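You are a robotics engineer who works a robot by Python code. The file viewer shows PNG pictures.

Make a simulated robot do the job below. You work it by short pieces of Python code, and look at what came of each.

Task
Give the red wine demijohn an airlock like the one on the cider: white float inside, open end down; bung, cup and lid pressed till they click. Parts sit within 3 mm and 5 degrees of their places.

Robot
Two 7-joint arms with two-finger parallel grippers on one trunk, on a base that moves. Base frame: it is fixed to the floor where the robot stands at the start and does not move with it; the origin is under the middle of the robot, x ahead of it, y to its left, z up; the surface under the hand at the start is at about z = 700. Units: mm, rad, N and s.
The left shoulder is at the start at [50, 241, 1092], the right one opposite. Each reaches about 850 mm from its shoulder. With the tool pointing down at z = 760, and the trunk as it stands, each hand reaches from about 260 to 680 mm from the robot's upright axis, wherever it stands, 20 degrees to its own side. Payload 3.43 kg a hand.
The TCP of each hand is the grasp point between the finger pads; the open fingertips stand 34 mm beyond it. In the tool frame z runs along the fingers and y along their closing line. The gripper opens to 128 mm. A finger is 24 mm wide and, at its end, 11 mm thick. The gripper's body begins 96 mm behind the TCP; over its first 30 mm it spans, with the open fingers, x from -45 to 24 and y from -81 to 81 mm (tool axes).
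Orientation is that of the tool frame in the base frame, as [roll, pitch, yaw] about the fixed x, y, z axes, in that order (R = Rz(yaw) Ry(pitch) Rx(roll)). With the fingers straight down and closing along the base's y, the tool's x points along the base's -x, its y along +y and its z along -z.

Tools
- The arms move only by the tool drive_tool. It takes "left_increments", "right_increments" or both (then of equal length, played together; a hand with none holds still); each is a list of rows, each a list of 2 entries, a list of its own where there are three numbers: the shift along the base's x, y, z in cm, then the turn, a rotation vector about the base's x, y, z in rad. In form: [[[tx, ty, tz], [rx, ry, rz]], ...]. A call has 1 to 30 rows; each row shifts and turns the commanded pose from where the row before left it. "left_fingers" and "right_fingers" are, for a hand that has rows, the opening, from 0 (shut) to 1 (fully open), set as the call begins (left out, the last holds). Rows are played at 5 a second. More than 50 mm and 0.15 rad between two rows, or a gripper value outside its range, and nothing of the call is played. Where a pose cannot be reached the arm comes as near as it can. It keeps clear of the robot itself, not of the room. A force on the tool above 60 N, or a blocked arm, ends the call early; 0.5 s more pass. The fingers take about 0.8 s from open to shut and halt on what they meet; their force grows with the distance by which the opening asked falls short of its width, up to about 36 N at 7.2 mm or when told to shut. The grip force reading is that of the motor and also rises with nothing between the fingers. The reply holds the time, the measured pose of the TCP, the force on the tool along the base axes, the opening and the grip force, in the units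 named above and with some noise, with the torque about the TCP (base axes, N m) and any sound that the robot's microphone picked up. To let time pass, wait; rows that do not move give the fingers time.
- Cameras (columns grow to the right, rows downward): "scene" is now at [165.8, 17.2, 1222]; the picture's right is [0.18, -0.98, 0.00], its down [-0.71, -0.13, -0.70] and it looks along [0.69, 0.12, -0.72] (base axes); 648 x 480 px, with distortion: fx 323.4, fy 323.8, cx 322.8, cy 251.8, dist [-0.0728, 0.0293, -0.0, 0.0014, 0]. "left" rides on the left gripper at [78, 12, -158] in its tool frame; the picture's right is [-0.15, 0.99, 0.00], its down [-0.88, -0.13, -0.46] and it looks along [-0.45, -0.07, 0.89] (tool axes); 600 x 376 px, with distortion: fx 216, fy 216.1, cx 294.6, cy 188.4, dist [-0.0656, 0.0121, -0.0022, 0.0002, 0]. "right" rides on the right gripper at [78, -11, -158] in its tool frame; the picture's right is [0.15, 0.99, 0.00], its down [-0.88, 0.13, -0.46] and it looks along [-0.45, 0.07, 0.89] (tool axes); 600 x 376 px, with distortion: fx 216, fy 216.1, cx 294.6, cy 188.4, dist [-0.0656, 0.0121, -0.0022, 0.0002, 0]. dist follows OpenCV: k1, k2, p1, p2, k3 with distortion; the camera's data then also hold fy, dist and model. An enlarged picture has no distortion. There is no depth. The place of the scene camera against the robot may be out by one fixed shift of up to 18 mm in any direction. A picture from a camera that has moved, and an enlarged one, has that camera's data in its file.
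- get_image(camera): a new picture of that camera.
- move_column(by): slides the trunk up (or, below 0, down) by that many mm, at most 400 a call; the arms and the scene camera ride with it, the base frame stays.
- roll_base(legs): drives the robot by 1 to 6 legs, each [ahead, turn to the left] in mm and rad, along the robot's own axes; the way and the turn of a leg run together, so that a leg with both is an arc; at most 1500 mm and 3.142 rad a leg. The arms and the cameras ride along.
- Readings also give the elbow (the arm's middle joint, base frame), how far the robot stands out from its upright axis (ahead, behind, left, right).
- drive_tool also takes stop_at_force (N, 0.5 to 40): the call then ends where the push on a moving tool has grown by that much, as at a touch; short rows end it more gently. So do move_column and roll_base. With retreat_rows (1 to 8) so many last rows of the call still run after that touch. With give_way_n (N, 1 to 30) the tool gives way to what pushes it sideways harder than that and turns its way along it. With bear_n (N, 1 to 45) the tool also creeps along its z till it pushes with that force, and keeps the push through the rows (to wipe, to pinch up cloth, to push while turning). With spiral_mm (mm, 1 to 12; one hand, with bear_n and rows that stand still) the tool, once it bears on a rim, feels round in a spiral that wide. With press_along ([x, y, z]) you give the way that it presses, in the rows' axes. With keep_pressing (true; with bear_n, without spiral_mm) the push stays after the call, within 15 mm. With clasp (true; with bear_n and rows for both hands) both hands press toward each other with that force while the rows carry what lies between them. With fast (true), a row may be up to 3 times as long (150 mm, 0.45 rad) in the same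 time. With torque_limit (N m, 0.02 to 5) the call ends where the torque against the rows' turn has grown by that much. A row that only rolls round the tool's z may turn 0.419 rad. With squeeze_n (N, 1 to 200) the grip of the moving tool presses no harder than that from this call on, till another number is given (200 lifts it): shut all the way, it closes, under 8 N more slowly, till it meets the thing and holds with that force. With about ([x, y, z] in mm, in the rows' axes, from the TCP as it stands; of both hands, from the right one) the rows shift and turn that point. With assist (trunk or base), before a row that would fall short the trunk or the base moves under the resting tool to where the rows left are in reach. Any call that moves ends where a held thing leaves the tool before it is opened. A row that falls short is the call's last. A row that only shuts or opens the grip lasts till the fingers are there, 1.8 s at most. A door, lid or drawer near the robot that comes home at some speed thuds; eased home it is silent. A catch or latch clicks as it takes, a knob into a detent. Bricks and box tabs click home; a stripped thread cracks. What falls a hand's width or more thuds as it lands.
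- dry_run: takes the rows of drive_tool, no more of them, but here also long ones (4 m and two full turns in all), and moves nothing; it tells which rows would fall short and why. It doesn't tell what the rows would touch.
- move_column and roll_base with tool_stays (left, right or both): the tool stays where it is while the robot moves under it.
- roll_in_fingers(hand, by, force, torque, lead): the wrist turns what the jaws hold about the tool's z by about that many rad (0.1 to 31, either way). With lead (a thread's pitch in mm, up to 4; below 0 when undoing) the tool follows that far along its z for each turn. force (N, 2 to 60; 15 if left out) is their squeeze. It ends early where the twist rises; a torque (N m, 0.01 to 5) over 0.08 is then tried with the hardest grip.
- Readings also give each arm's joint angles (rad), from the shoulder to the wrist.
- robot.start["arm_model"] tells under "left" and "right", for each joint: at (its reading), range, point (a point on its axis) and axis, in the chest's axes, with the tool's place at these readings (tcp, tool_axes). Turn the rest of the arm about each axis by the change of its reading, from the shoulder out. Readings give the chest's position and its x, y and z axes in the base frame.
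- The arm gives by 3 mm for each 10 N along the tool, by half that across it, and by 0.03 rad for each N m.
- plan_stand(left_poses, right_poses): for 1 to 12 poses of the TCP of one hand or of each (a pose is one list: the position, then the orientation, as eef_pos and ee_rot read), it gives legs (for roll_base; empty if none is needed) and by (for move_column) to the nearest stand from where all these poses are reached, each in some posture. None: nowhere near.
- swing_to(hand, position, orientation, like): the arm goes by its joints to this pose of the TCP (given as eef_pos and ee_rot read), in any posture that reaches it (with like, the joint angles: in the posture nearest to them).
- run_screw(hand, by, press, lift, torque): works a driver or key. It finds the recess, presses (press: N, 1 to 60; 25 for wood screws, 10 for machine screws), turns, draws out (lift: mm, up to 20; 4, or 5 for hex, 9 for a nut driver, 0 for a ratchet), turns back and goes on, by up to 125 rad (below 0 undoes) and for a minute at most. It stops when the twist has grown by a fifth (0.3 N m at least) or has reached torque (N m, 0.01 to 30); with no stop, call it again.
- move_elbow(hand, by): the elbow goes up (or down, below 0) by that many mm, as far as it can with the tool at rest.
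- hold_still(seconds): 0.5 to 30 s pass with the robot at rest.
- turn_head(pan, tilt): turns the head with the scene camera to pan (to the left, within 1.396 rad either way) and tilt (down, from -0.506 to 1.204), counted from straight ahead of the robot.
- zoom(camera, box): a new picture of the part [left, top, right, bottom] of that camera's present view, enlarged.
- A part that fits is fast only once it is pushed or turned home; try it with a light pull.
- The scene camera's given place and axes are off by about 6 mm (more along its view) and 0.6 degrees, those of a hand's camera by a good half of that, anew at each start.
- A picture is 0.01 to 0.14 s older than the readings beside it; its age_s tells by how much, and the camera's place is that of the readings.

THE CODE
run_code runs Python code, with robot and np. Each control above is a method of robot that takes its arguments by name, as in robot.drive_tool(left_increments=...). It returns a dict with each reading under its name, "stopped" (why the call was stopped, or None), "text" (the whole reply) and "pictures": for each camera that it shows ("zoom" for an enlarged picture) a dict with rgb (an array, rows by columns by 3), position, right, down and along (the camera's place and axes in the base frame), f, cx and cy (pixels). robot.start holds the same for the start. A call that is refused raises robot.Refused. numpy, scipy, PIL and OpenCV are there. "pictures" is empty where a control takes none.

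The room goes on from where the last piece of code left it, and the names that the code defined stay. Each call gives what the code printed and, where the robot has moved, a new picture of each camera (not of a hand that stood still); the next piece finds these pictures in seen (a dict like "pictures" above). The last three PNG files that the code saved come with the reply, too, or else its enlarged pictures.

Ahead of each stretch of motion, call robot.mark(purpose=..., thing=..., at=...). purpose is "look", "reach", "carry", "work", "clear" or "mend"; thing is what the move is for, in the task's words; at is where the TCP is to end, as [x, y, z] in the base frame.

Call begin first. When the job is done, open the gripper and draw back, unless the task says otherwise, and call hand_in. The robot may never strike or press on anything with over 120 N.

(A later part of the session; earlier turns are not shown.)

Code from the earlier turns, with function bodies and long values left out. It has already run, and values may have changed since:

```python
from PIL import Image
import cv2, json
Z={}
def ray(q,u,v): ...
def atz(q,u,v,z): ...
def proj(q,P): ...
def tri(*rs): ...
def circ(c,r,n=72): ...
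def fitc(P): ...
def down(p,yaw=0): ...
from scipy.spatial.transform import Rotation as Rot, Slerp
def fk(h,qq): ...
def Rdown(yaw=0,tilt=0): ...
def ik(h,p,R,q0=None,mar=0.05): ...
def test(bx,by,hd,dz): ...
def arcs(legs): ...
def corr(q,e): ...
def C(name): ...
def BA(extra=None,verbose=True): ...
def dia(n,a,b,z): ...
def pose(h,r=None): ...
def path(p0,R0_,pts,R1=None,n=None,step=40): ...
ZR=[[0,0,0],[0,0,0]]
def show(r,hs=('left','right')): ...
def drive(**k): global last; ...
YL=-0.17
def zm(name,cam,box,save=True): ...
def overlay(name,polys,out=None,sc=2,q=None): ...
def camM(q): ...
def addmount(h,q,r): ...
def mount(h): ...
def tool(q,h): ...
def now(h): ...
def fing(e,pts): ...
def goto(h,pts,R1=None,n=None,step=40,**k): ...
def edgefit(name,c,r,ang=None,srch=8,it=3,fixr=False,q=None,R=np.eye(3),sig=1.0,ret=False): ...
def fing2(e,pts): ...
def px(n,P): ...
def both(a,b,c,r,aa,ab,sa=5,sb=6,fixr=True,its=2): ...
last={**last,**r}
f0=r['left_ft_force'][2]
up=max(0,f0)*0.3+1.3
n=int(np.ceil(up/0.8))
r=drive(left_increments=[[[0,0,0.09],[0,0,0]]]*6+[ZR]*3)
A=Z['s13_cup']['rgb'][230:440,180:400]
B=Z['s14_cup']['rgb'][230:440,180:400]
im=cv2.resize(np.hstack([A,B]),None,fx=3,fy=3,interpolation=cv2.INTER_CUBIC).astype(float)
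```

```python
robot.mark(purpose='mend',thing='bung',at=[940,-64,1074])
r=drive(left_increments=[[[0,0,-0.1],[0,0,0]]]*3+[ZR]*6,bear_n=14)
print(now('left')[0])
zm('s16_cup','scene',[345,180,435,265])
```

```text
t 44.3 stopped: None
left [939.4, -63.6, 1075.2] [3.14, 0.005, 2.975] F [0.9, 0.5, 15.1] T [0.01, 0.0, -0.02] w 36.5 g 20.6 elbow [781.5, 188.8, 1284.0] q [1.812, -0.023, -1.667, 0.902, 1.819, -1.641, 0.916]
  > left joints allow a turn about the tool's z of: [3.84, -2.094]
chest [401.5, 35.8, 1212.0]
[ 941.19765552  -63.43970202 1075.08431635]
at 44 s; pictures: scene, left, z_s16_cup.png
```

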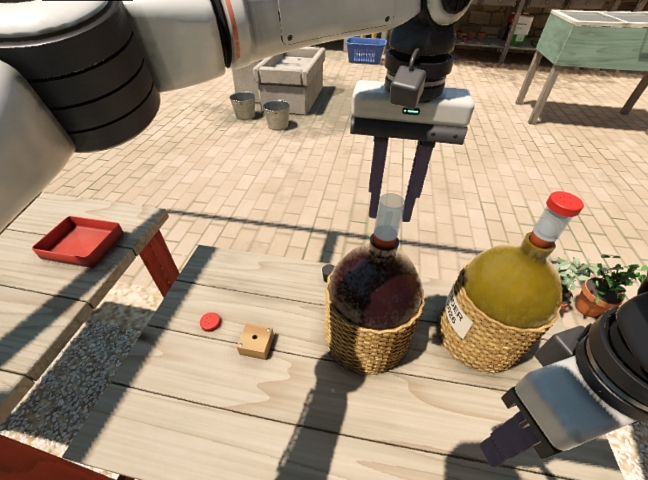

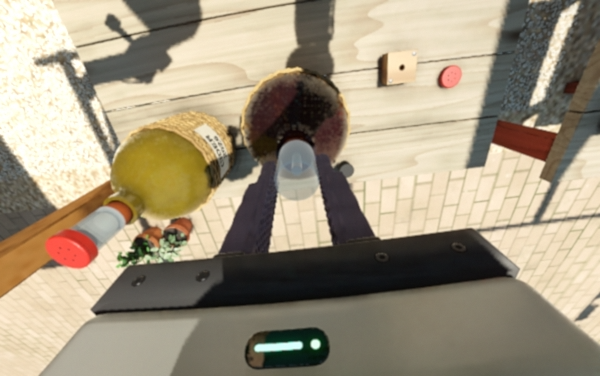

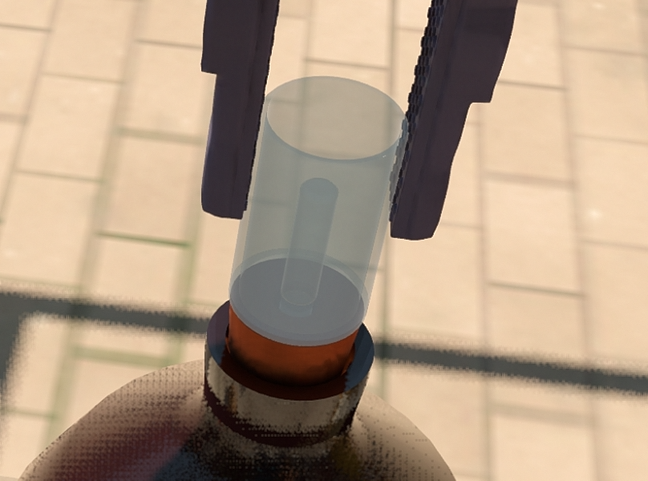

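```python
r=drive(left_increments=[ZR]*8,bear_n=27,squeeze_n=32)
print(now('left')[0])
zm('s17_cup','scene',[345,180,435,265])
```

```text
t 46.1 stopped: None
left [939.4, -63.3, 1075.1] [-3.136, 0.004, 2.978] F [1.4, 2.0, 27.5] T [0.14, 0.03, 0.01] w 36.2 g 28.9 elbow [781.4, 191.3, 1283.4] q [1.808, -0.019, -1.662, 0.901, 1.815, -1.639, 0.916]
  > left joints allow a turn about the tool's z of: [3.84, -2.094]
chest [398.6, 36.4, 1212.0]
[ 940.48745517  -63.11101363 1075.39425349]
at 46 s; pictures: scene, z_s17_cup.png
```

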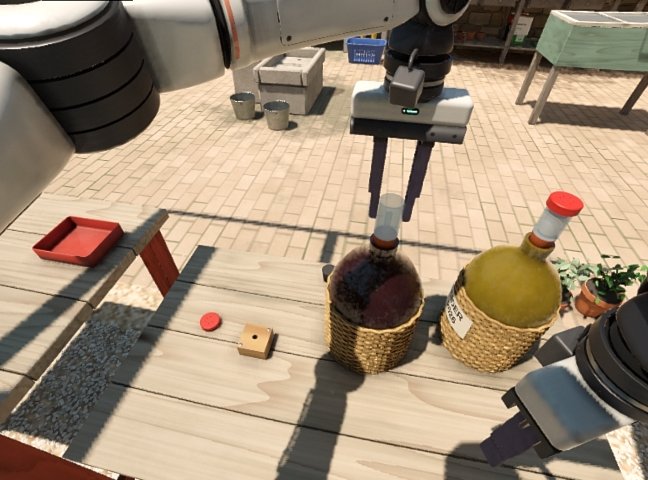

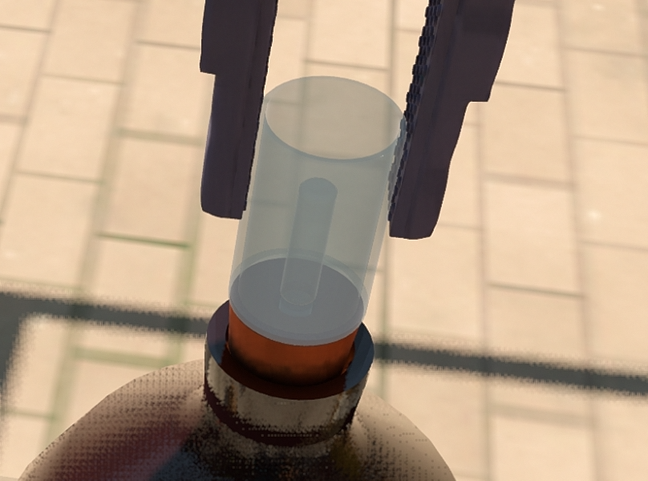

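```python
robot.mark(purpose='mend',thing='bung',at=[940,-64,1078])
r=drive(left_increments=[[[0,0,0.3],[0,0,0]]]*4+[[[0,0,0.1],[0,0,0]]]*2+[ZR]*2)
print(now('left')[0])
```

```text
t 47.8 stopped: None
left [939.6, -63.3, 1074.9] [-3.138, -0.004, 2.976] F [0.0, 0.8, 1.6] T [0.0, 0.02, -0.01] w 36.2 g 27.9 elbow [781.0, 192.4, 1282.7] q [1.806, -0.024, -1.655, 0.892, 1.813, -1.651, 0.911]
  > left joints allow a turn about the tool's z of: [3.84, -2.094]
chest [402.4, 35.3, 1211.9]
[ 941.91613874  -62.82085876 1075.70129021]
at 48 s; pictures: scene
```

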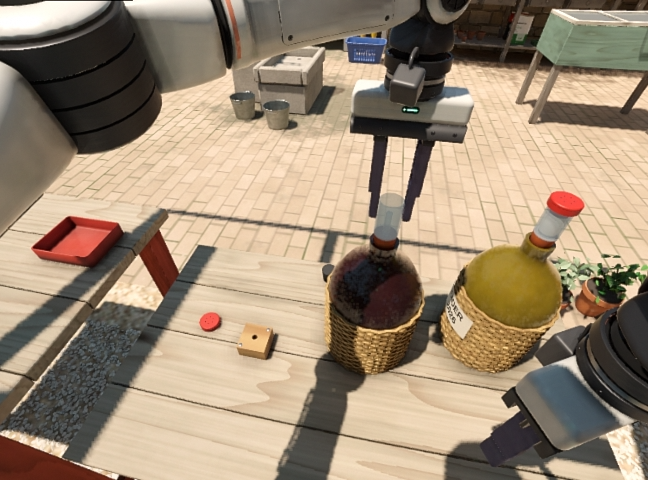

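```python
robot.mark(purpose='mend',thing='bung',at=[940,-64,1097])
r=drive(left_increments=[[[0,0,0.08],[0,0,0]]]*5+[[[0,0,0.45],[0,0,0]]]*4,stop_at_force=5)
print(now('left')[0])
zm('s18_cup','scene',[345,170,435,255])
```

```text
t 50.1 stopped: None
left [942.0, -63.9, 1096.8] [-3.138, -0.004, 2.976] F [0.1, 1.6, -0.1] T [0.02, 0.0, 0.01] w 36.2 g 28.5 elbow [779.6, 186.3, 1293.0] q [1.834, -0.038, -1.632, 0.85, 1.819, -1.693, 0.892]
  > left joints allow a turn about the tool's z of: [3.84, -2.094]
chest [402.6, 35.3, 1211.9]
[ 943.53040397  -63.21426321 1098.1348434 ]
at 50 s; pictures: scene, left, z_s18_cup.png
```

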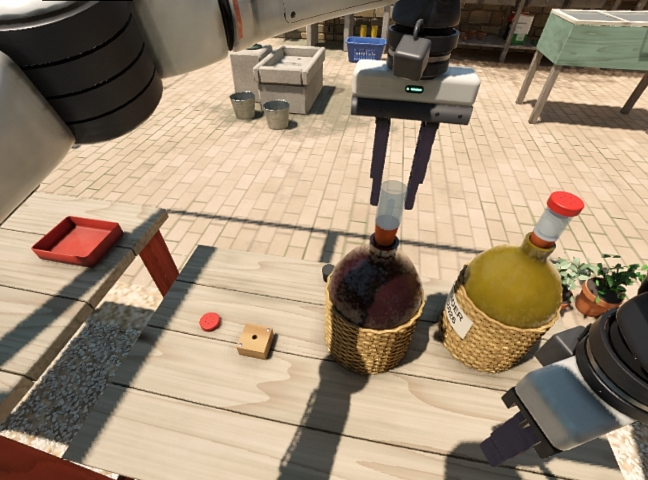

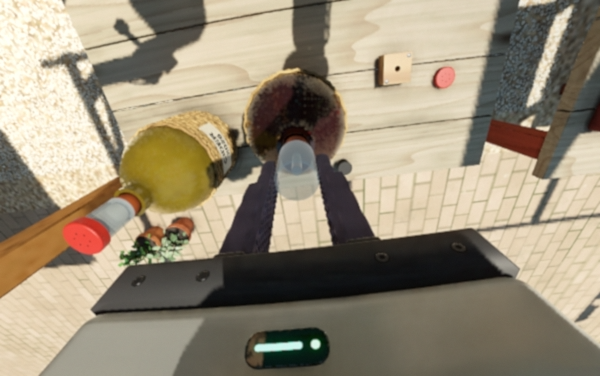

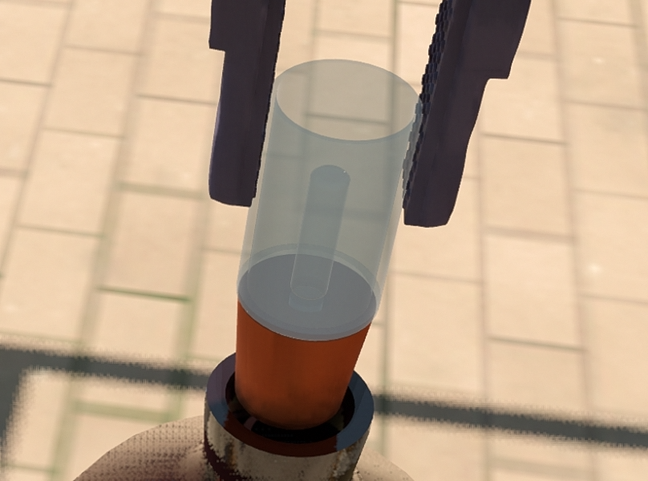

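```python
robot.mark(purpose='mend',thing='bung',at=[940,-64,1079])
p,R=now('left');d=np.array([941.0,-63.6,1079.5])-p;print(d)
rv=Rot.from_matrix(Rdown(YL+.003)@R.T).as_rotvec()*.5;print(rv)
rows=[[[d[0]/20,d[1]/20,d[2]/50],(rv/2).tolist()]]*2+[[[0,0,d[2]/50],[0,0,0]]]*3
r=drive(left_increments=rows,squeeze_n=12,stop_at_force=8)
p,R=now('left');print(p,R[:,2])
zm('l19','left',[245,115,345,215],save=False);zm('s19','scene',[345,180,435,265])
ct=both('l19','s19',p+R@[1.4,-.3,7],18.9,[(-70,50)],[(-60,40)],its=1)
cb=both('l19','s19',p+R@[1.4,-.3,67],18.9,[(90,250)],[(90,250)],its=1)
for n in('s19','s16_cup','s12_cup'):
    edgefit(n,[940,-63.6,991.3],23.4,srch=6,ang=[(70,270)],fixr=True)
for n in('s16_cup','s12_cup'):
    edgefit(n,[940,-63.6,1007.6],18.9,srch=6,ang=[(90,250)],fixr=True)
    edgefit(n,[940,-63.6,1067.6],18.9,srch=5,ang=[(-60,40)],fixr=True)
```

```text
[ -2.53040397  -0.38573679 -18.6348434 ]
[ 2.99031049e-05 -1.78888582e-03  2.18166981e-04]
t 51.5 stopped: None
left [936.9, -64.0, 1078.6] [-3.14, 0.009, 2.976] F [2.2, -0.4, 1.9] T [-0.03, -0.28, 0.03] w 36.5 g 12.3 elbow [785.1, 194.8, 1284.1] q [1.808, -0.012, -1.637, 0.922, 1.796, -1.653, 0.932]
  > left joints allow a turn about the tool's z of: [3.84, -2.094]
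chest [402.7, 35.2, 1211.9]
[ 939.6975022   -61.70176451 1078.91841661] [ 0.00862218 -0.00275853 -0.99995902]
l19 c [ 939.12  -61.9  1071.91] d 37.8 inl 0.98 px [306.5 250.1]
s19 c [ 938.86  -63.9  1071.91] d 37.8 inl 0.94 px [336.1 110. ]
  -> [ 938.83  -62.86 1072.06] [1. 1.]
l19 c [ 939.12  -61.78 1011.91] d 37.8 inl 0.96 px [305.2 159.5]
s19 c [ 938.89  -63.73 1011.91] d 37.8 inl 0.89 px [300.6 291.1]
  -> [ 938.82  -62.71 1012.15] [0.98 0.98]
s19 c [940.78 -63.88 991.3 ] d 46.8 inl 0.87 px [289.7 341.7]
s16_cup c [940.72 -63.81 991.3 ] d 46.8 inl 0.87 px [289.8 341.4]
s12_cup c [940.75 -63.87 991.3 ] d 46.8 inl 0.87 px [290.  341.4]
s16_cup c [ 940.52  -63.58 1007.6 ] d 37.8 inl 0.91 px [297.4 298.6]
s16_cup c [ 940.87  -63.91 1067.6 ] d 37.8 inl 0.94 px [332.6 119.3]
s12_cup c [ 940.78  -63.73 1007.6 ] d 37.8 inl 0.91 px [297.8 297.9]
s12_cup c [ 941.23  -64.2  1067.6 ] d 37.8 inl 0.97 px [333.6 118.1]
at 51 s; pictures: scene, left, z_s19.png
```

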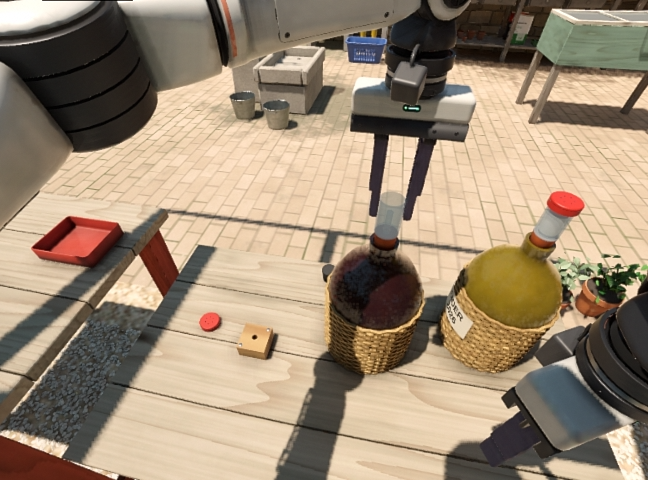

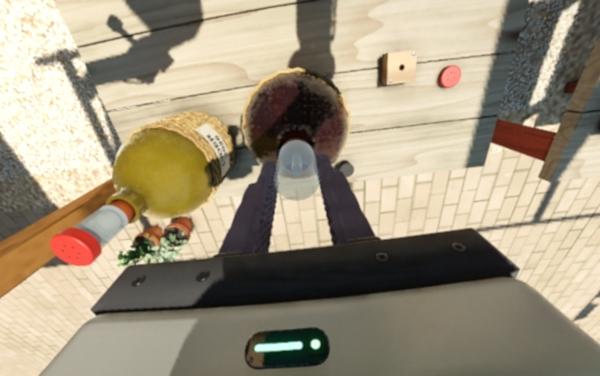

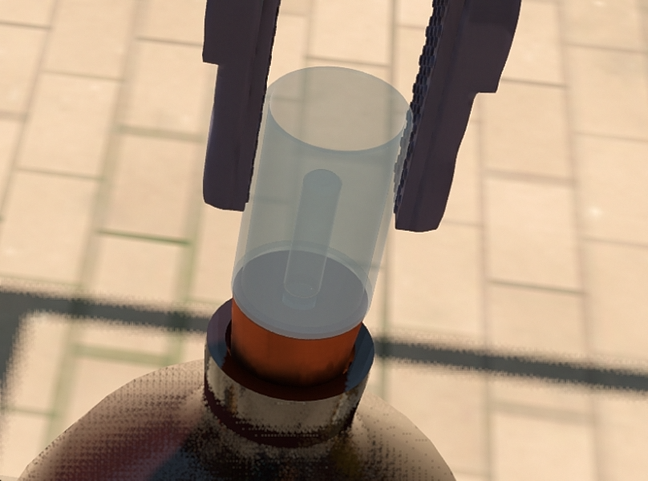

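```python
robot.mark(purpose='mend',thing='bung',at=[939.6,-63.5,1075])
r=drive(left_increments=[[[0.1,0.015,-0.05],[0,0,0]]]*2+[[[0,0,-0.05],[0,0,0]]]*3+[ZR]*2)
if 'heard' not in r['text']:
    r=drive(left_increments=[[[0,0,-0.05],[0,0,0]]]*6+[ZR]*2)
zm('s20','scene',[345,180,435,265])
```

```text
t 52.9 stopped: None
left [940.0, -62.9, 1076.8] [-3.139, 0.0, 2.977] F [0.4, 0.4, 1.8] T [-0.04, -0.06, -0.01] w 36.5 g 12.3 elbow [783.6, 191.1, 1278.5] q [1.801, -0.021, -1.637, 0.899, 1.798, -1.658, 0.918]
  > left joints allow a turn about the tool's z of: [3.84, -2.094]
chest [402.4, 35.2, 1211.9]
t 54.6 stopped: None
left [939.5, -63.2, 1076.1] [-3.139, 0.0, 2.977] F [1.2, 0.0, 6.2] T [-0.02, -0.04, 0.01] w 36.5 g 11.5 elbow [781.6, 189.3, 1279.2] q [1.798, -0.021, -1.637, 0.899, 1.794, -1.656, 0.918]
  > left joints allow a turn about the tool's z of: [3.84, -2.094]
chest [402.1, 35.3, 1211.9]
at 55 s; pictures: scene, left, z_s20.png
```

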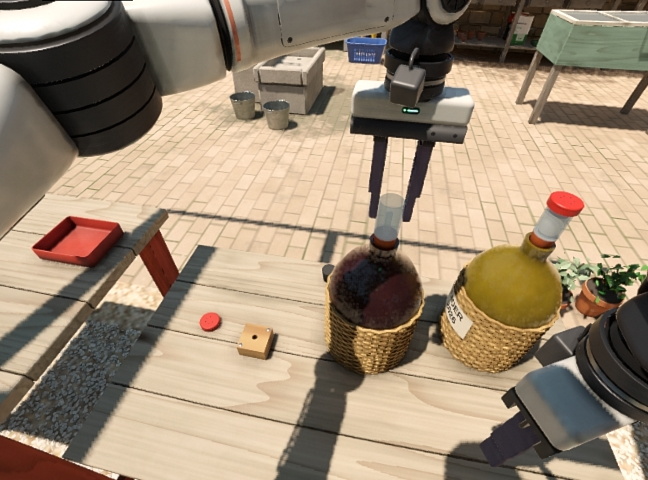

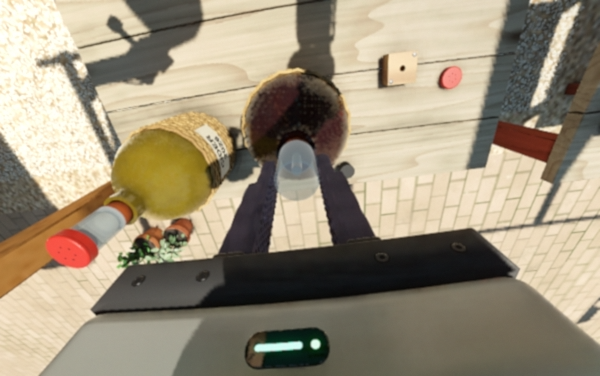

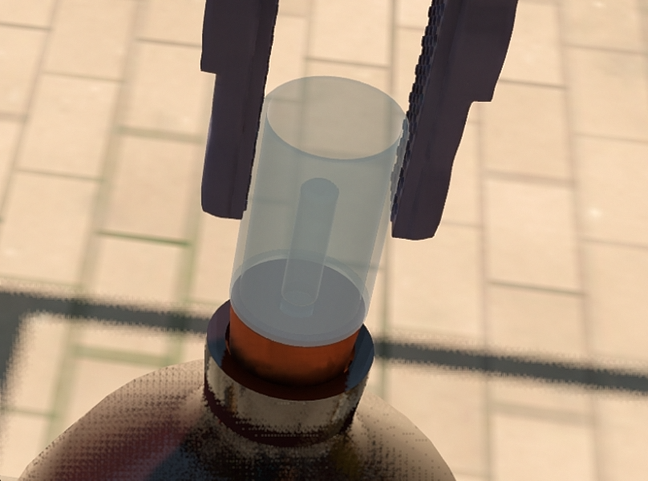

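```python
for i in range(2):
    r=drive(left_increments=[[[0,0,-0.05],[0,0,0]]]*5+[ZR]*2)
    if 'heard' in r['text']:break
zm('s21','scene',[345,180,435,265])
```

```text
t 56.1 stopped: None
left [939.5, -63.4, 1076.0] [-3.141, 0.0, 2.977] F [0.2, 0.7, 9.6] T [0.07, 0.0, 0.02] w 36.5 g 12.5 elbow [782.9, 190.2, 1281.5] q [1.798, -0.024, -1.637, 0.892, 1.792, -1.658, 0.916]
  > left joints allow a turn about the tool's z of: [3.84, -2.094]
chest [400.8, 36.6, 1212.8]
t 57.6 stopped: None
left [939.1, -63.1, 1076.1] [-3.14, 0.004, 2.975] F [3.0, 0.4, 15.7] T [0.12, -0.08, 0.0] w 36.5 g 11.8 elbow [781.1, 191.5, 1277.9] q [1.798, -0.017, -1.635, 0.906, 1.789, -1.653, 0.923]
  > left joints allow a turn about the tool's z of: [3.84, -2.094]
chest [400.6, 36.6, 1212.9]
at 58 s; pictures: scene, z_s21.png
```

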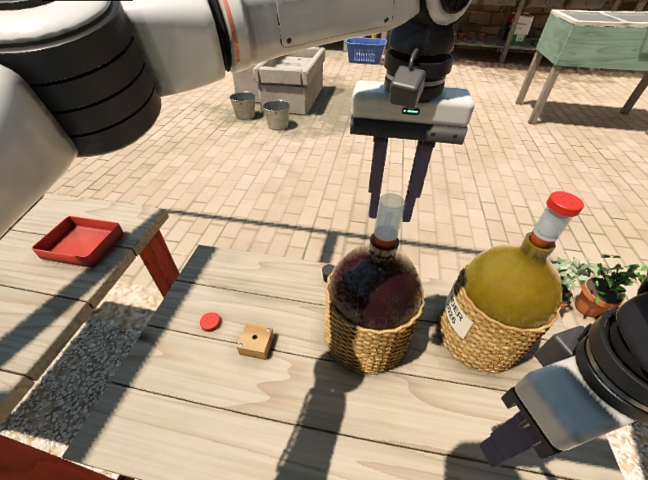

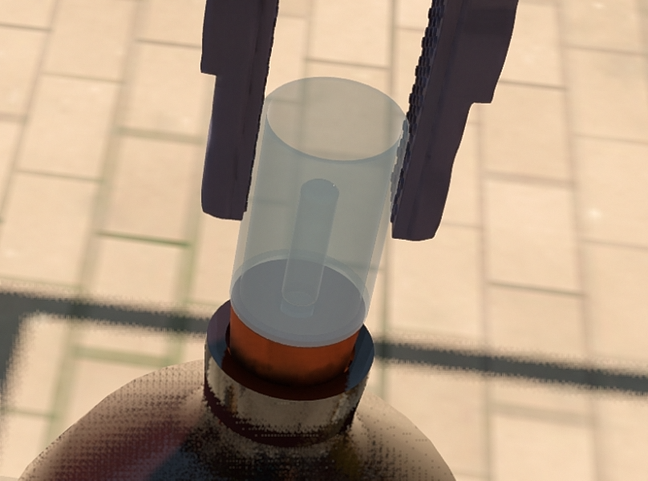

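```python
r=drive(left_increments=[[[0.05,0,0],[0,0,0]]]+[ZR]*9,bear_n=30,squeeze_n=34)
zm('s22','scene',[345,180,435,265])
```

```text
t 59.8 stopped: None
left [939.2, -63.3, 1075.9] [-3.141, 0.004, 2.977] F [1.2, 0.3, 29.9] T [0.09, 0.03, -0.01] w 36.2 g 34.2 elbow [785.2, 191.0, 1277.6] q [1.792, -0.024, -1.634, 0.892, 1.785, -1.658, 0.918]
  > left joints allow a turn about the tool's z of: [3.84, -2.094]
chest [398.8, 36.9, 1212.8]
at 60 s; pictures: scene, z_s22.png
```

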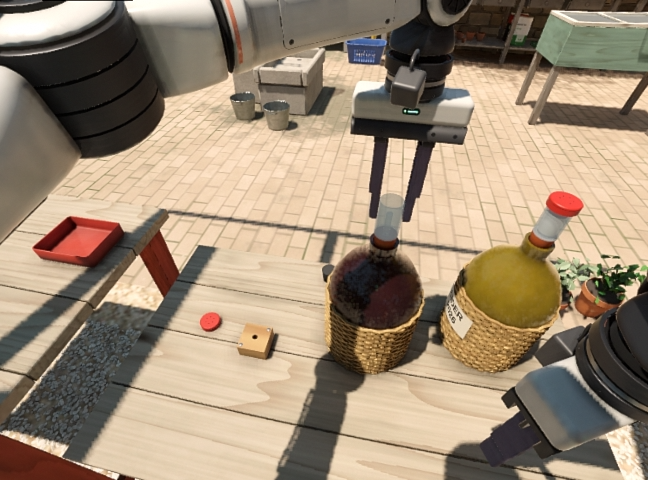

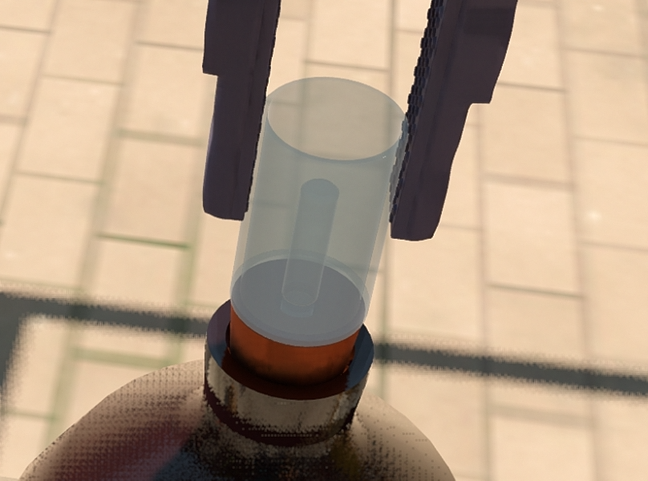

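```python
robot.mark(purpose='mend',thing='bung',at=[939.5,-63.3,1089])
r=drive(left_increments=[[[0,0,0.3],[0,0,0]]]*5+[ZR]*1)
if r['left_ft_force'][2]>-3:
    r=drive(left_increments=[[[-0.03,0,0.1],[0,0,0]]]*3+[[[-0.02,0,0.35],[0,0,0]]]*3,stop_at_force=5)
zm('s23','scene',[345,175,435,260])
Rb=np.array(last['chest axes']).T;c=np.array(last['chest position'])
x=np.array(last['right_joint angles']);PS=0.3;u=np.array([np.cos(PS),np.sin(PS),0]);AX=np.array([940,-63.6,1006.])
pr,Rr=now('right')
for w in np.linspace(0,1,6):
    P=pr+(AX-90*u-pr)*w;x,e=ik('right',Rb.T@(P-c),Rb.T@Rdown(PS,w*np.pi/2),q0=x,mar=.02);print(P.round(),round(e,1),x.round(2),(Rb@fk('right',x)[2][3]+c).round())
```

```text
t 61.1 stopped: None
left [939.4, -63.4, 1075.9] [3.141, 0.0, 2.967] F [1.5, -0.6, 3.0] T [-0.05, -0.08, 0.02] w 36.2 g 34.2 elbow [785.5, 193.8, 1277.0] q [1.792, -0.021, -1.625, 0.902, 1.78, -1.663, 0.916]
  > left joints allow a turn about the tool's z of: [3.84, -2.094]
chest [402.0, 35.4, 1212.5]
t 62.6 stopped: None
left [938.6, -63.7, 1086.9] [3.141, 0.003, 2.968] F [1.7, -0.7, -1.2] T [-0.08, -0.25, 0.02] w 36.2 g 34.7 elbow [784.1, 187.7, 1284.7] q [1.812, -0.024, -1.611, 0.899, 1.784, -1.682, 0.918]
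  > left joints allow a turn about the tool's z of: [3.84, -2.094]
chest [402.2, 35.3, 1212.7]
[ 660. -178.  983.] 0.0 [ 1.91  0.85 -1.9   2.43  1.67 -1.36  1.07] [ 583. -462. 1280.]
[ 699. -160.  987.] 9.5 [ 2.13  0.8  -2.13  2.49  1.42 -1.07  1.21] [ 574. -452. 1323.]
[ 737. -143.  992.] 26.7 [ 0.79  0.73 -0.86  2.49  0.86 -1.74  0.87] [ 559. -433. 1053.]
[ 776. -125.  997.] 31.2 [-0.05 -0.38 -0.16  2.49  0.01 -1.68 -0.49] [436. -95. 925.]
[ 815. -108. 1001.] 0.0 [-0.35 -0.31 -0.19  2.48  0.26 -1.06 -0.6 ] [ 348. -100.  930.]
[ 854.  -90. 1006.] 0.0 [-0.32 -0.13 -0.26  2.24  0.55 -0.49 -0.7 ] [ 342. -155.  915.]
at 63 s; pictures: scene, left, z_s23.png
```

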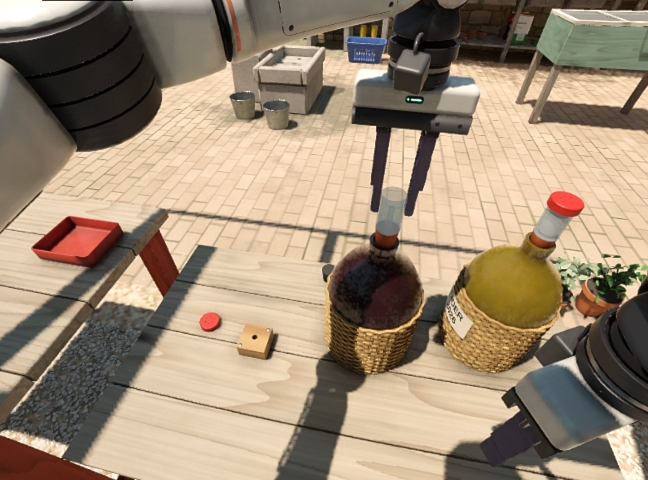

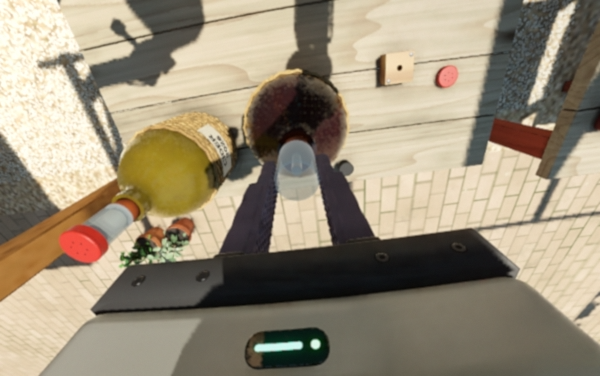

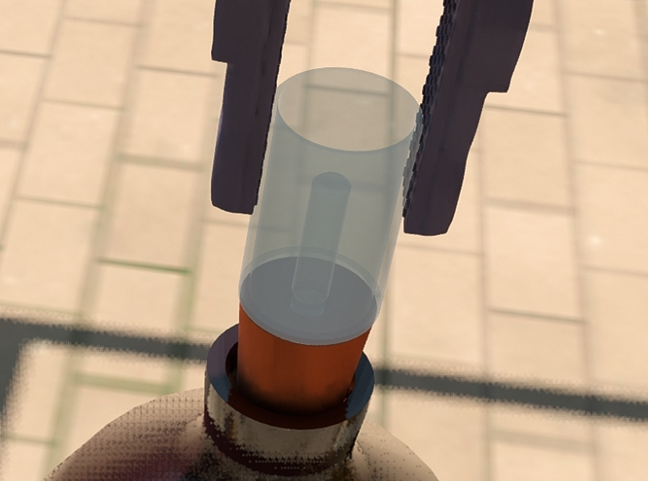

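```python
pr,Rr=now('right');PG=AX-88*u+[0,0,1]
n=17;uu=np.linspace(0,1,n+1);w=0.3*uu+0.7*(3*uu**2-2*uu**3)
Ps=[pr+(PG-pr)*(1-(1-a)**2.3) for a in w];Rs=[Rdown(PS,a*np.pi/2) for a in w];Rs[0]=Rr
rowsR=[[((Ps[i+1]-Ps[i])/10).tolist(),Rot.from_matrix(Rs[i+1]@Rs[i].T).as_rotvec().tolist()] for i in range(n)]
print(max(np.linalg.norm(a[0]) for a in rowsR),max(np.linalg.norm(a[1]) for a in rowsR))
x=np.array(last['right_joint angles'])
for P,R in zip(Ps[::2]+[Ps[-1]],Rs[::2]+[Rs[-1]]):
    x,e=ik('right',Rb.T@(P-c),Rb.T@R,q0=x,mar=.02);print(P.round(),round(e,1),x.round(2),(Rb@fk('right',x)[2][3]+c).round())
print(robot.dry_run(right_increments=rowsR+[[(u*3.3).tolist(),[0,0,0]]]*2)['text'])
```

```text
2.4410767984224426 0.12462780545179113
[ 660. -178.  983.] 0.0 [ 1.91  0.85 -1.9   2.43  1.67 -1.36  1.08] [ 583. -462. 1280.]
[ 687. -166.  986.] 0.0 [ 1.91  0.82 -1.89  2.41  1.59 -1.32  1.1 ] [ 589. -457. 1282.]
[ 728. -147.  991.] 0.0 [ 1.89  0.79 -1.88  2.39  1.42 -1.24  1.16] [ 597. -451. 1280.]
[ 771. -128.  997.] 0.0 [ 1.84  0.77 -1.87  2.4   1.15 -1.18  1.27] [ 606. -447. 1270.]
[ 808. -111. 1001.] 0.0 [ 1.73  0.76 -1.88  2.41  0.76 -1.15  1.42] [ 612. -447. 1244.]
[ 835.  -99. 1004.] 0.0 [ 1.57  0.76 -1.9   2.42  0.31 -1.16  1.56] [ 614. -447. 1207.]
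[ 849.  -93. 1006.] 0.0 [ 1.41  0.77 -1.94  2.39 -0.13 -1.18  1.68] [ 610. -447. 1168.]
[ 855.  -90. 1007.] 0.0 [ 1.29  0.76 -1.98  2.32 -0.5  -1.2   1.79] [ 604. -444. 1138.]
[ 856.  -90. 1007.] 0.0 [ 1.21  0.74 -2.    2.26 -0.74 -1.23  1.89] [ 601. -440. 1120.]
[ 856.  -90. 1007.] 0.0 [ 1.19  0.74 -2.01  2.23 -0.8  -1.24  1.92] [ 600. -438. 1115.]
every row is in reach
at 63 s; pictures: scene
```

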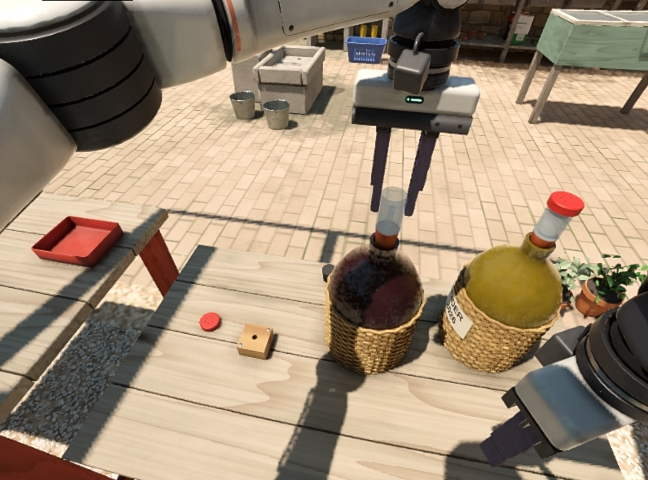

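```python
robot.mark(purpose='mend',thing='bung',at=PG.round().tolist())
rowsL=[[[0.04,0,0.1],[0,0,0]]]*3+[ZR]*(n-3)
r=drive(left_increments=rowsL,right_increments=rowsR,right_fingers=0.48)
print(now('right')[0],now('right')[1][:,2])
zm('r24','right',[235,95,355,215]);zm('s24','scene',[345,195,455,305])
```

```text
t 66.4 stopped: None
left [940.1, -63.9, 1090.6] [3.139, -0.001, 2.971] F [0.2, 0.1, -0.6] T [0.0, 0.0, 0.02] w 36.2 g 34.8 elbow [780.7, 188.4, 1281.3] q [1.819, -0.037, -1.604, 0.864, 1.787, -1.7, 0.901]
right [856.2, -90.6, 1006.4] [1.3, 1.57, 1.601] F [0.1, 0.4, -0.2] T [-0.02, 0.02, 0.01] w 61.6 g 0.0 elbow [598.2, -439.0, 1117.5] q [1.206, 0.742, -2.014, 2.239, -0.796, -1.23, 1.923]
  > left joints allow a turn about the tool's z of: [3.84, -2.094]
  > right joints allow a turn about the tool's z of: [3.142, -5.236]
chest [402.4, 35.6, 1210.6]
[ 855.16947551  -89.90859793 1006.39467078] [0.95467305 0.29765187 0.00165588]
at 66 s; pictures: scene, right, left, z_r24.png, z_s24.png
```

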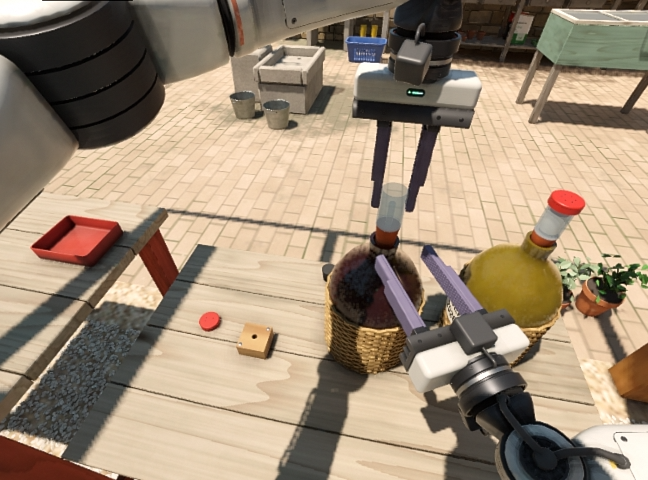

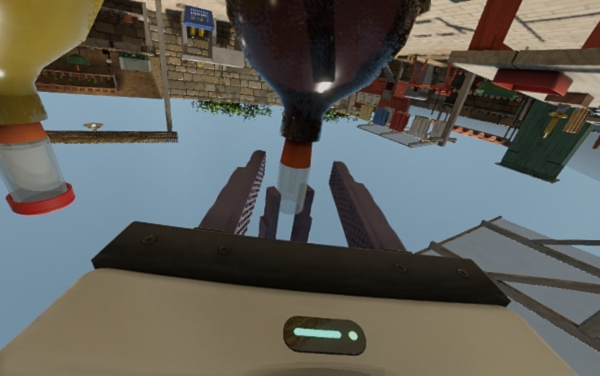

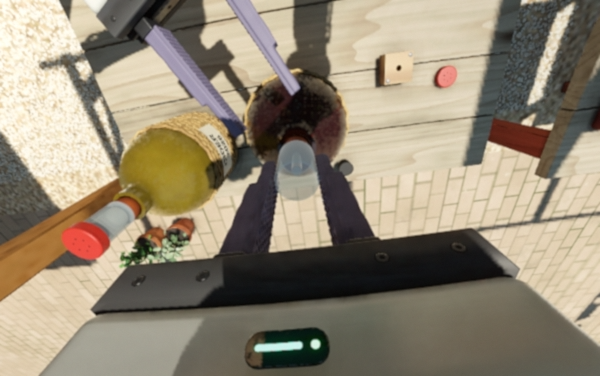

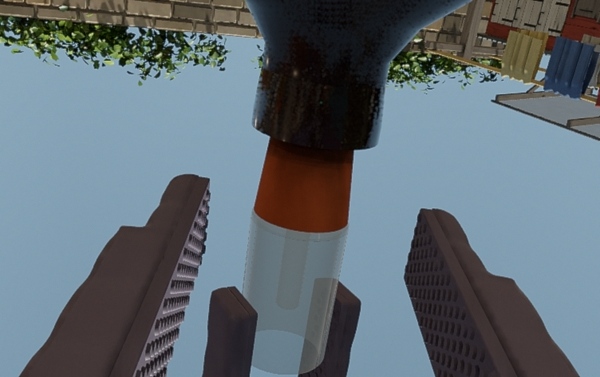

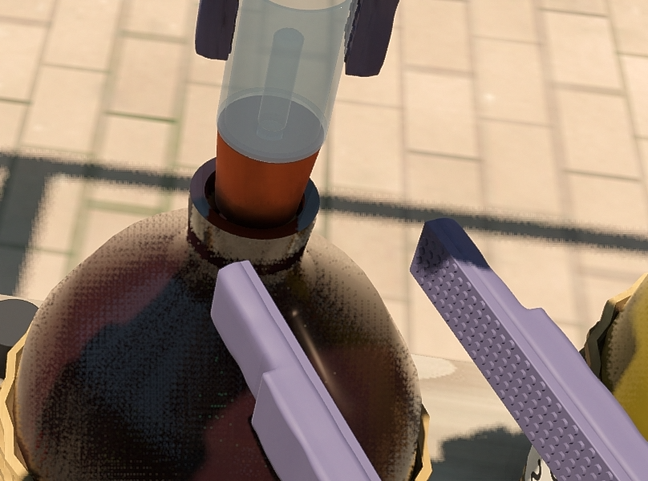

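```python
pr,Rr=tool(Z['r24'],'right')
overlay('r24',[(circ([940,-63.6,991.3],23.4),(0,255,0)),(circ([940,-63.6,1022.5],18.6),(255,255,0))])
overlay('s24',[(circ([940,-63.6,991.3],23.4),(0,255,0)),(circ([940,-63.6,1022.5],18.9),(255,255,0)),(pr+np.array([[x,y,34] for x in(-12,0,12) for y in(-31.8,31.8)])@Rr.T,(255,0,0))])
```

```text
at 66 s; pictures: o_r24.png, o_s24.png
```

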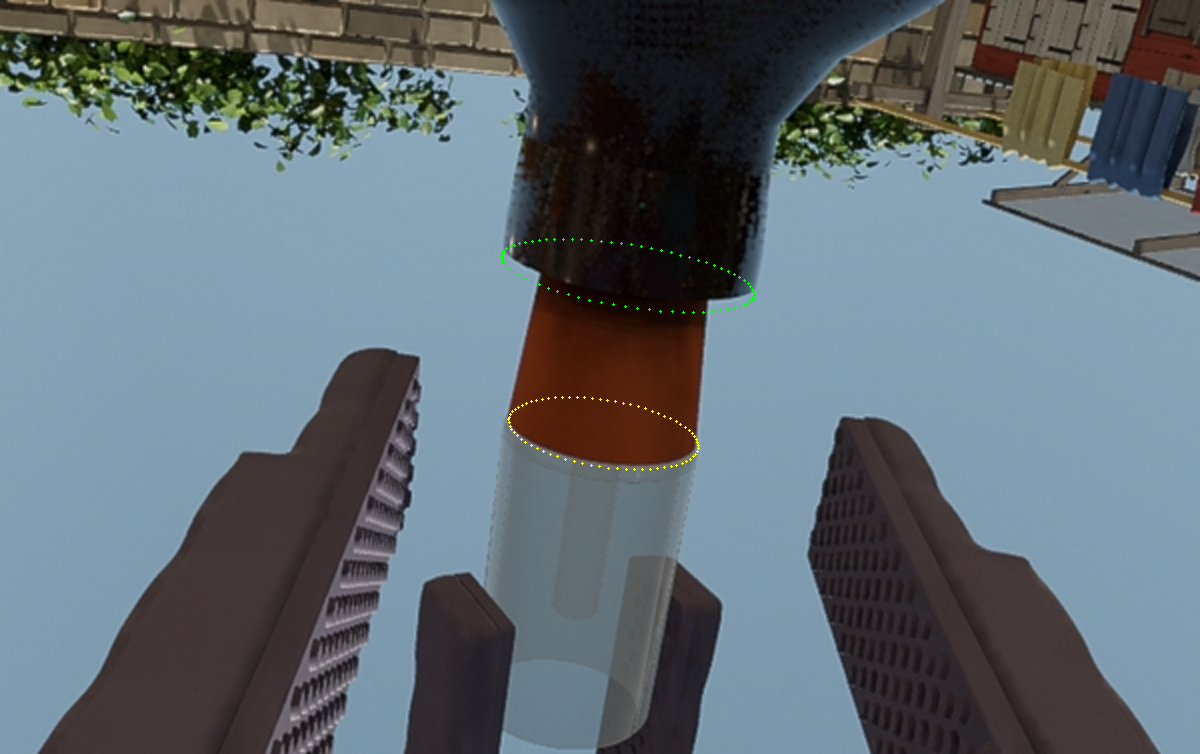

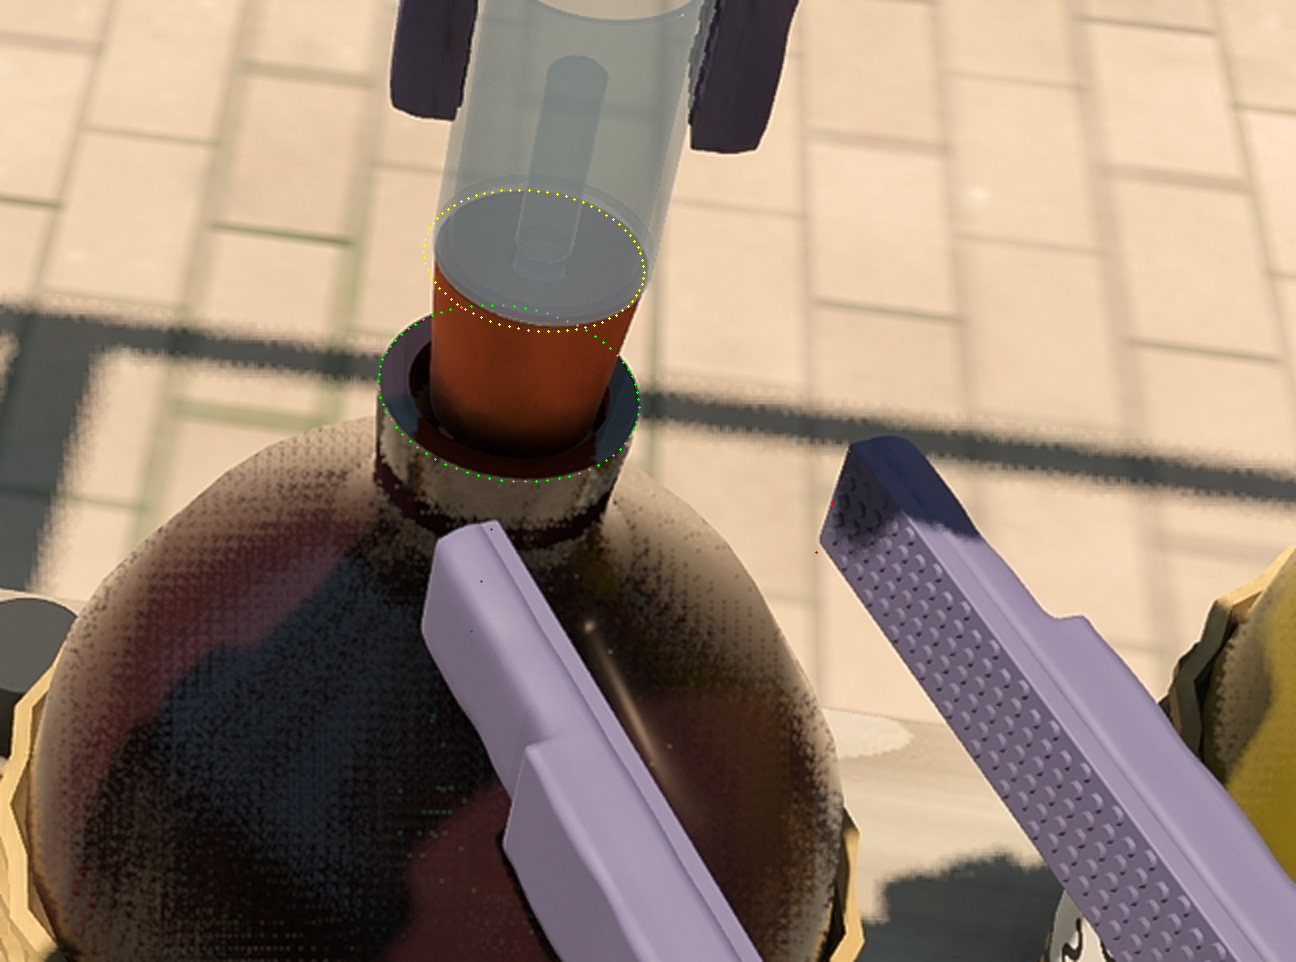

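```python
tg=np.array([940.2,-63.9,1006.3])-21*u
robot.mark(purpose='mend',thing='bung',at=tg.round().tolist())
r=goto('right',[tg],None,n=5)
zm('r25','right',[245,115,345,215]);zm('s25','scene',[345,195,435,285])
pr,Rr=tool(Z['r25'],'right')
overlay('r25',[(circ([940,-63.6,991.3],23.4),(0,255,0)),(circ([940,-63.6,1022.5],18.6),(255,255,0))])
print(Rr.T@(np.array([940,-63.6,1006.5])-pr))
```

```text
t 67.8 stopped: None
right [922.1, -71.0, 1006.3] [1.808, 1.57, 2.112] F [-0.1, 0.2, -0.7] T [-0.04, -0.02, -0.03] w 61.6 g 0.1 elbow [629.4, -411.9, 1122.4] q [1.248, 0.614, -1.944, 2.021, -0.695, -1.121, 1.972]
  > right joints allow a turn about the tool's z of: [3.142, -5.411]
chest [402.6, 36.7, 1211.6]
cam-derived [ 921.8  -70.2 1006.1] [1.7073 1.5689 2.0105]
[-0.42207213  0.92068817 19.32310391]
at 68 s; pictures: scene, right, z_r25.png, z_s25.png, o_r25.png
```

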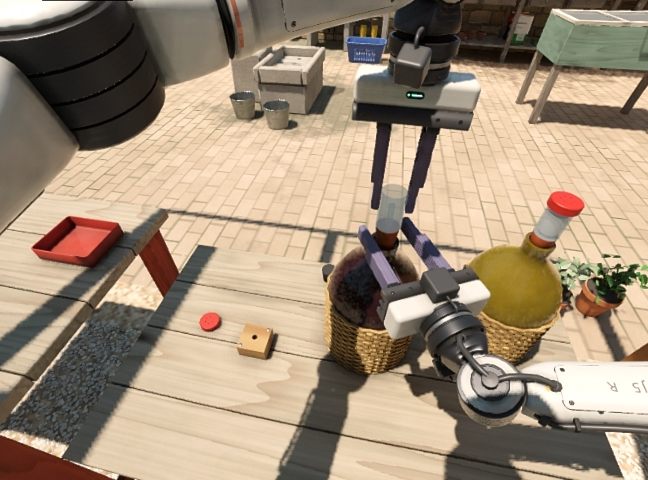

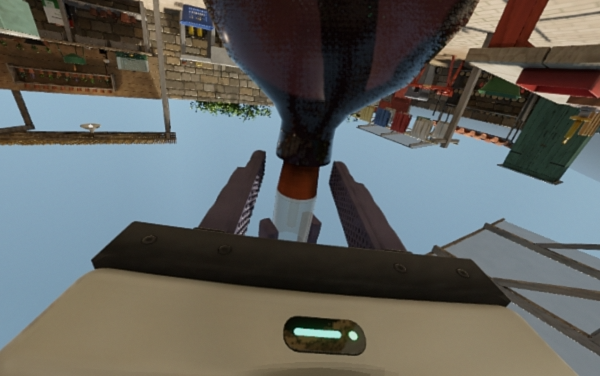

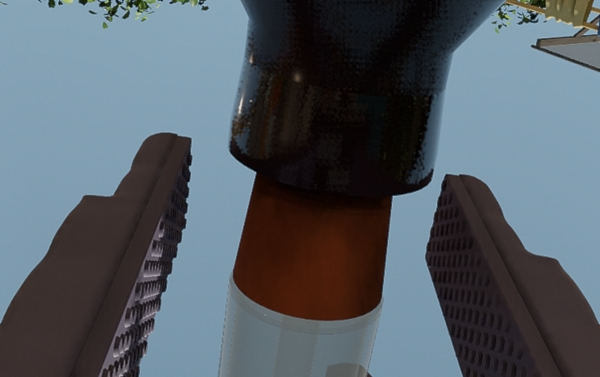

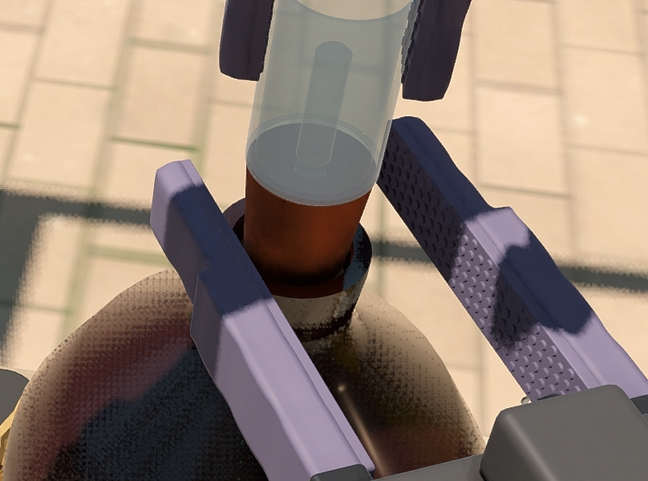

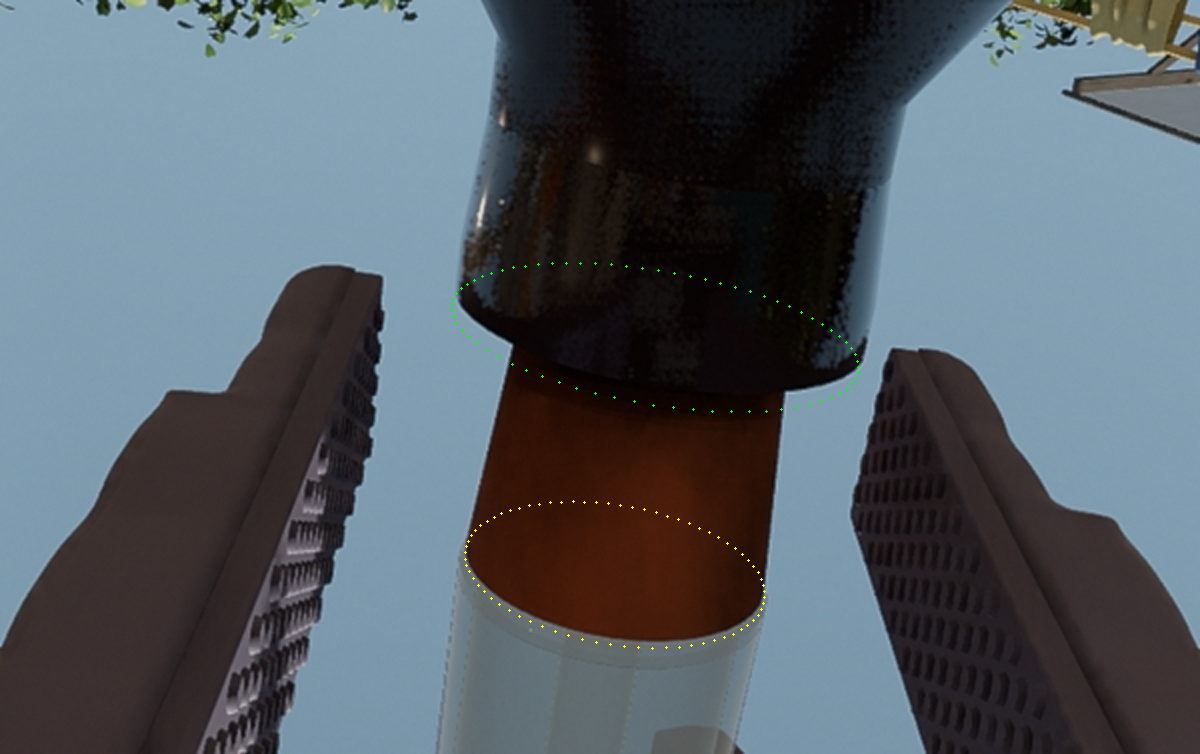

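```python
sh=Rr[:,1]*0.09
r=drive(right_increments=[[sh.tolist(),[0,0,0]]]+[ZR]*5,right_fingers=0.0,squeeze_n=34)
print(r['left_ft_force'],r['left_ft_torque'])
zm('r26','right',[245,115,345,215])
```

```text
t 69.5 stopped: None
right [921.9, -70.0, 1006.8] [2.462, 1.567, 2.769] F [0.7, 1.2, -0.6] T [-0.01, 0.02, 0.0] w 34.4 g 36.0 elbow [629.2, -409.8, 1119.9] q [1.248, 0.616, -1.943, 2.026, -0.691, -1.121, 1.969]
  > right joints allow a turn about the tool's z of: [3.142, -5.411]
chest [402.6, 36.7, 1211.6]
[0.2, -1.0, 0.7] [-0.06, 0.05, -0.01]
at 70 s; pictures: scene, right, z_r26.png
```

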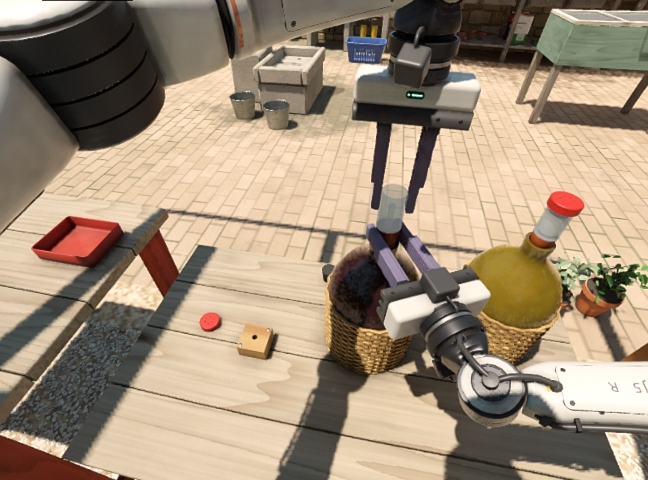

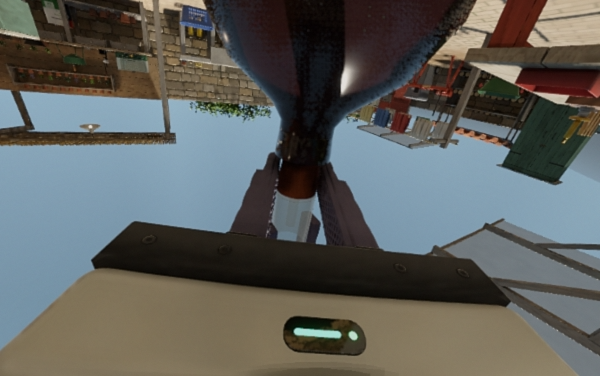

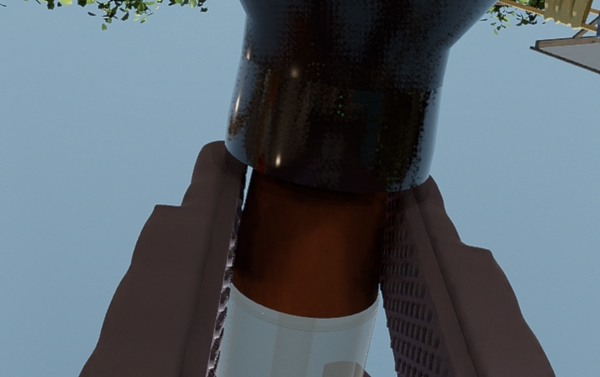

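```python
robot.mark(purpose='mend',thing='cup',at=[940,-64,1133])
for i in range(3):
    r=drive(left_increments=[[[0,0,0.2],[0,0,0]]]*5)
    print('R',r['right_eef_pos'],r['right_ft_force'],r['right_grip_width'])
    if 'heard' in r['text'] or r['stopped'] or r['left_ft_force'][2]<-24 or (i>0 and r['left_ft_force'][2]>-4):break
zm('r27','right',[245,115,345,215]);zm('s27','scene',[345,175,435,265])
```

```text
t 70.8 stopped: None
left [939.6, -65.7, 1097.4] [3.139, -0.001, 2.971] F [0.1, 0.8, -10.0] T [-0.07, -0.02, 0.0] w 36.2 g 33.8 elbow [780.4, 185.5, 1286.6] q [1.822, -0.042, -1.599, 0.855, 1.785, -1.707, 0.897]
  > left joints allow a turn about the tool's z of: [3.84, -2.094]
chest [402.6, 36.7, 1211.6]
R [922.1, -70.7, 1013.6] [0.0, 0.1, 8.4] 34.5
t 72.1 stopped: None
left [939.0, -63.9, 1110.6] [-3.138, -0.002, 2.969] F [0.4, -1.0, -0.9] T [-0.13, 0.04, 0.0] w 36.2 g 34.6 elbow [779.7, 184.2, 1291.4] q [1.841, -0.044, -1.585, 0.84, 1.794, -1.73, 0.888]
  > left joints allow a turn about the tool's z of: [3.84, -2.094]
  > heard: pop
chest [402.5, 36.7, 1211.6]
R [922.6, -70.6, 1007.5] [0.2, 1.3, 0.4] 34.5
at 72 s; pictures: scene, right, left, z_r27.png, z_s27.png
```

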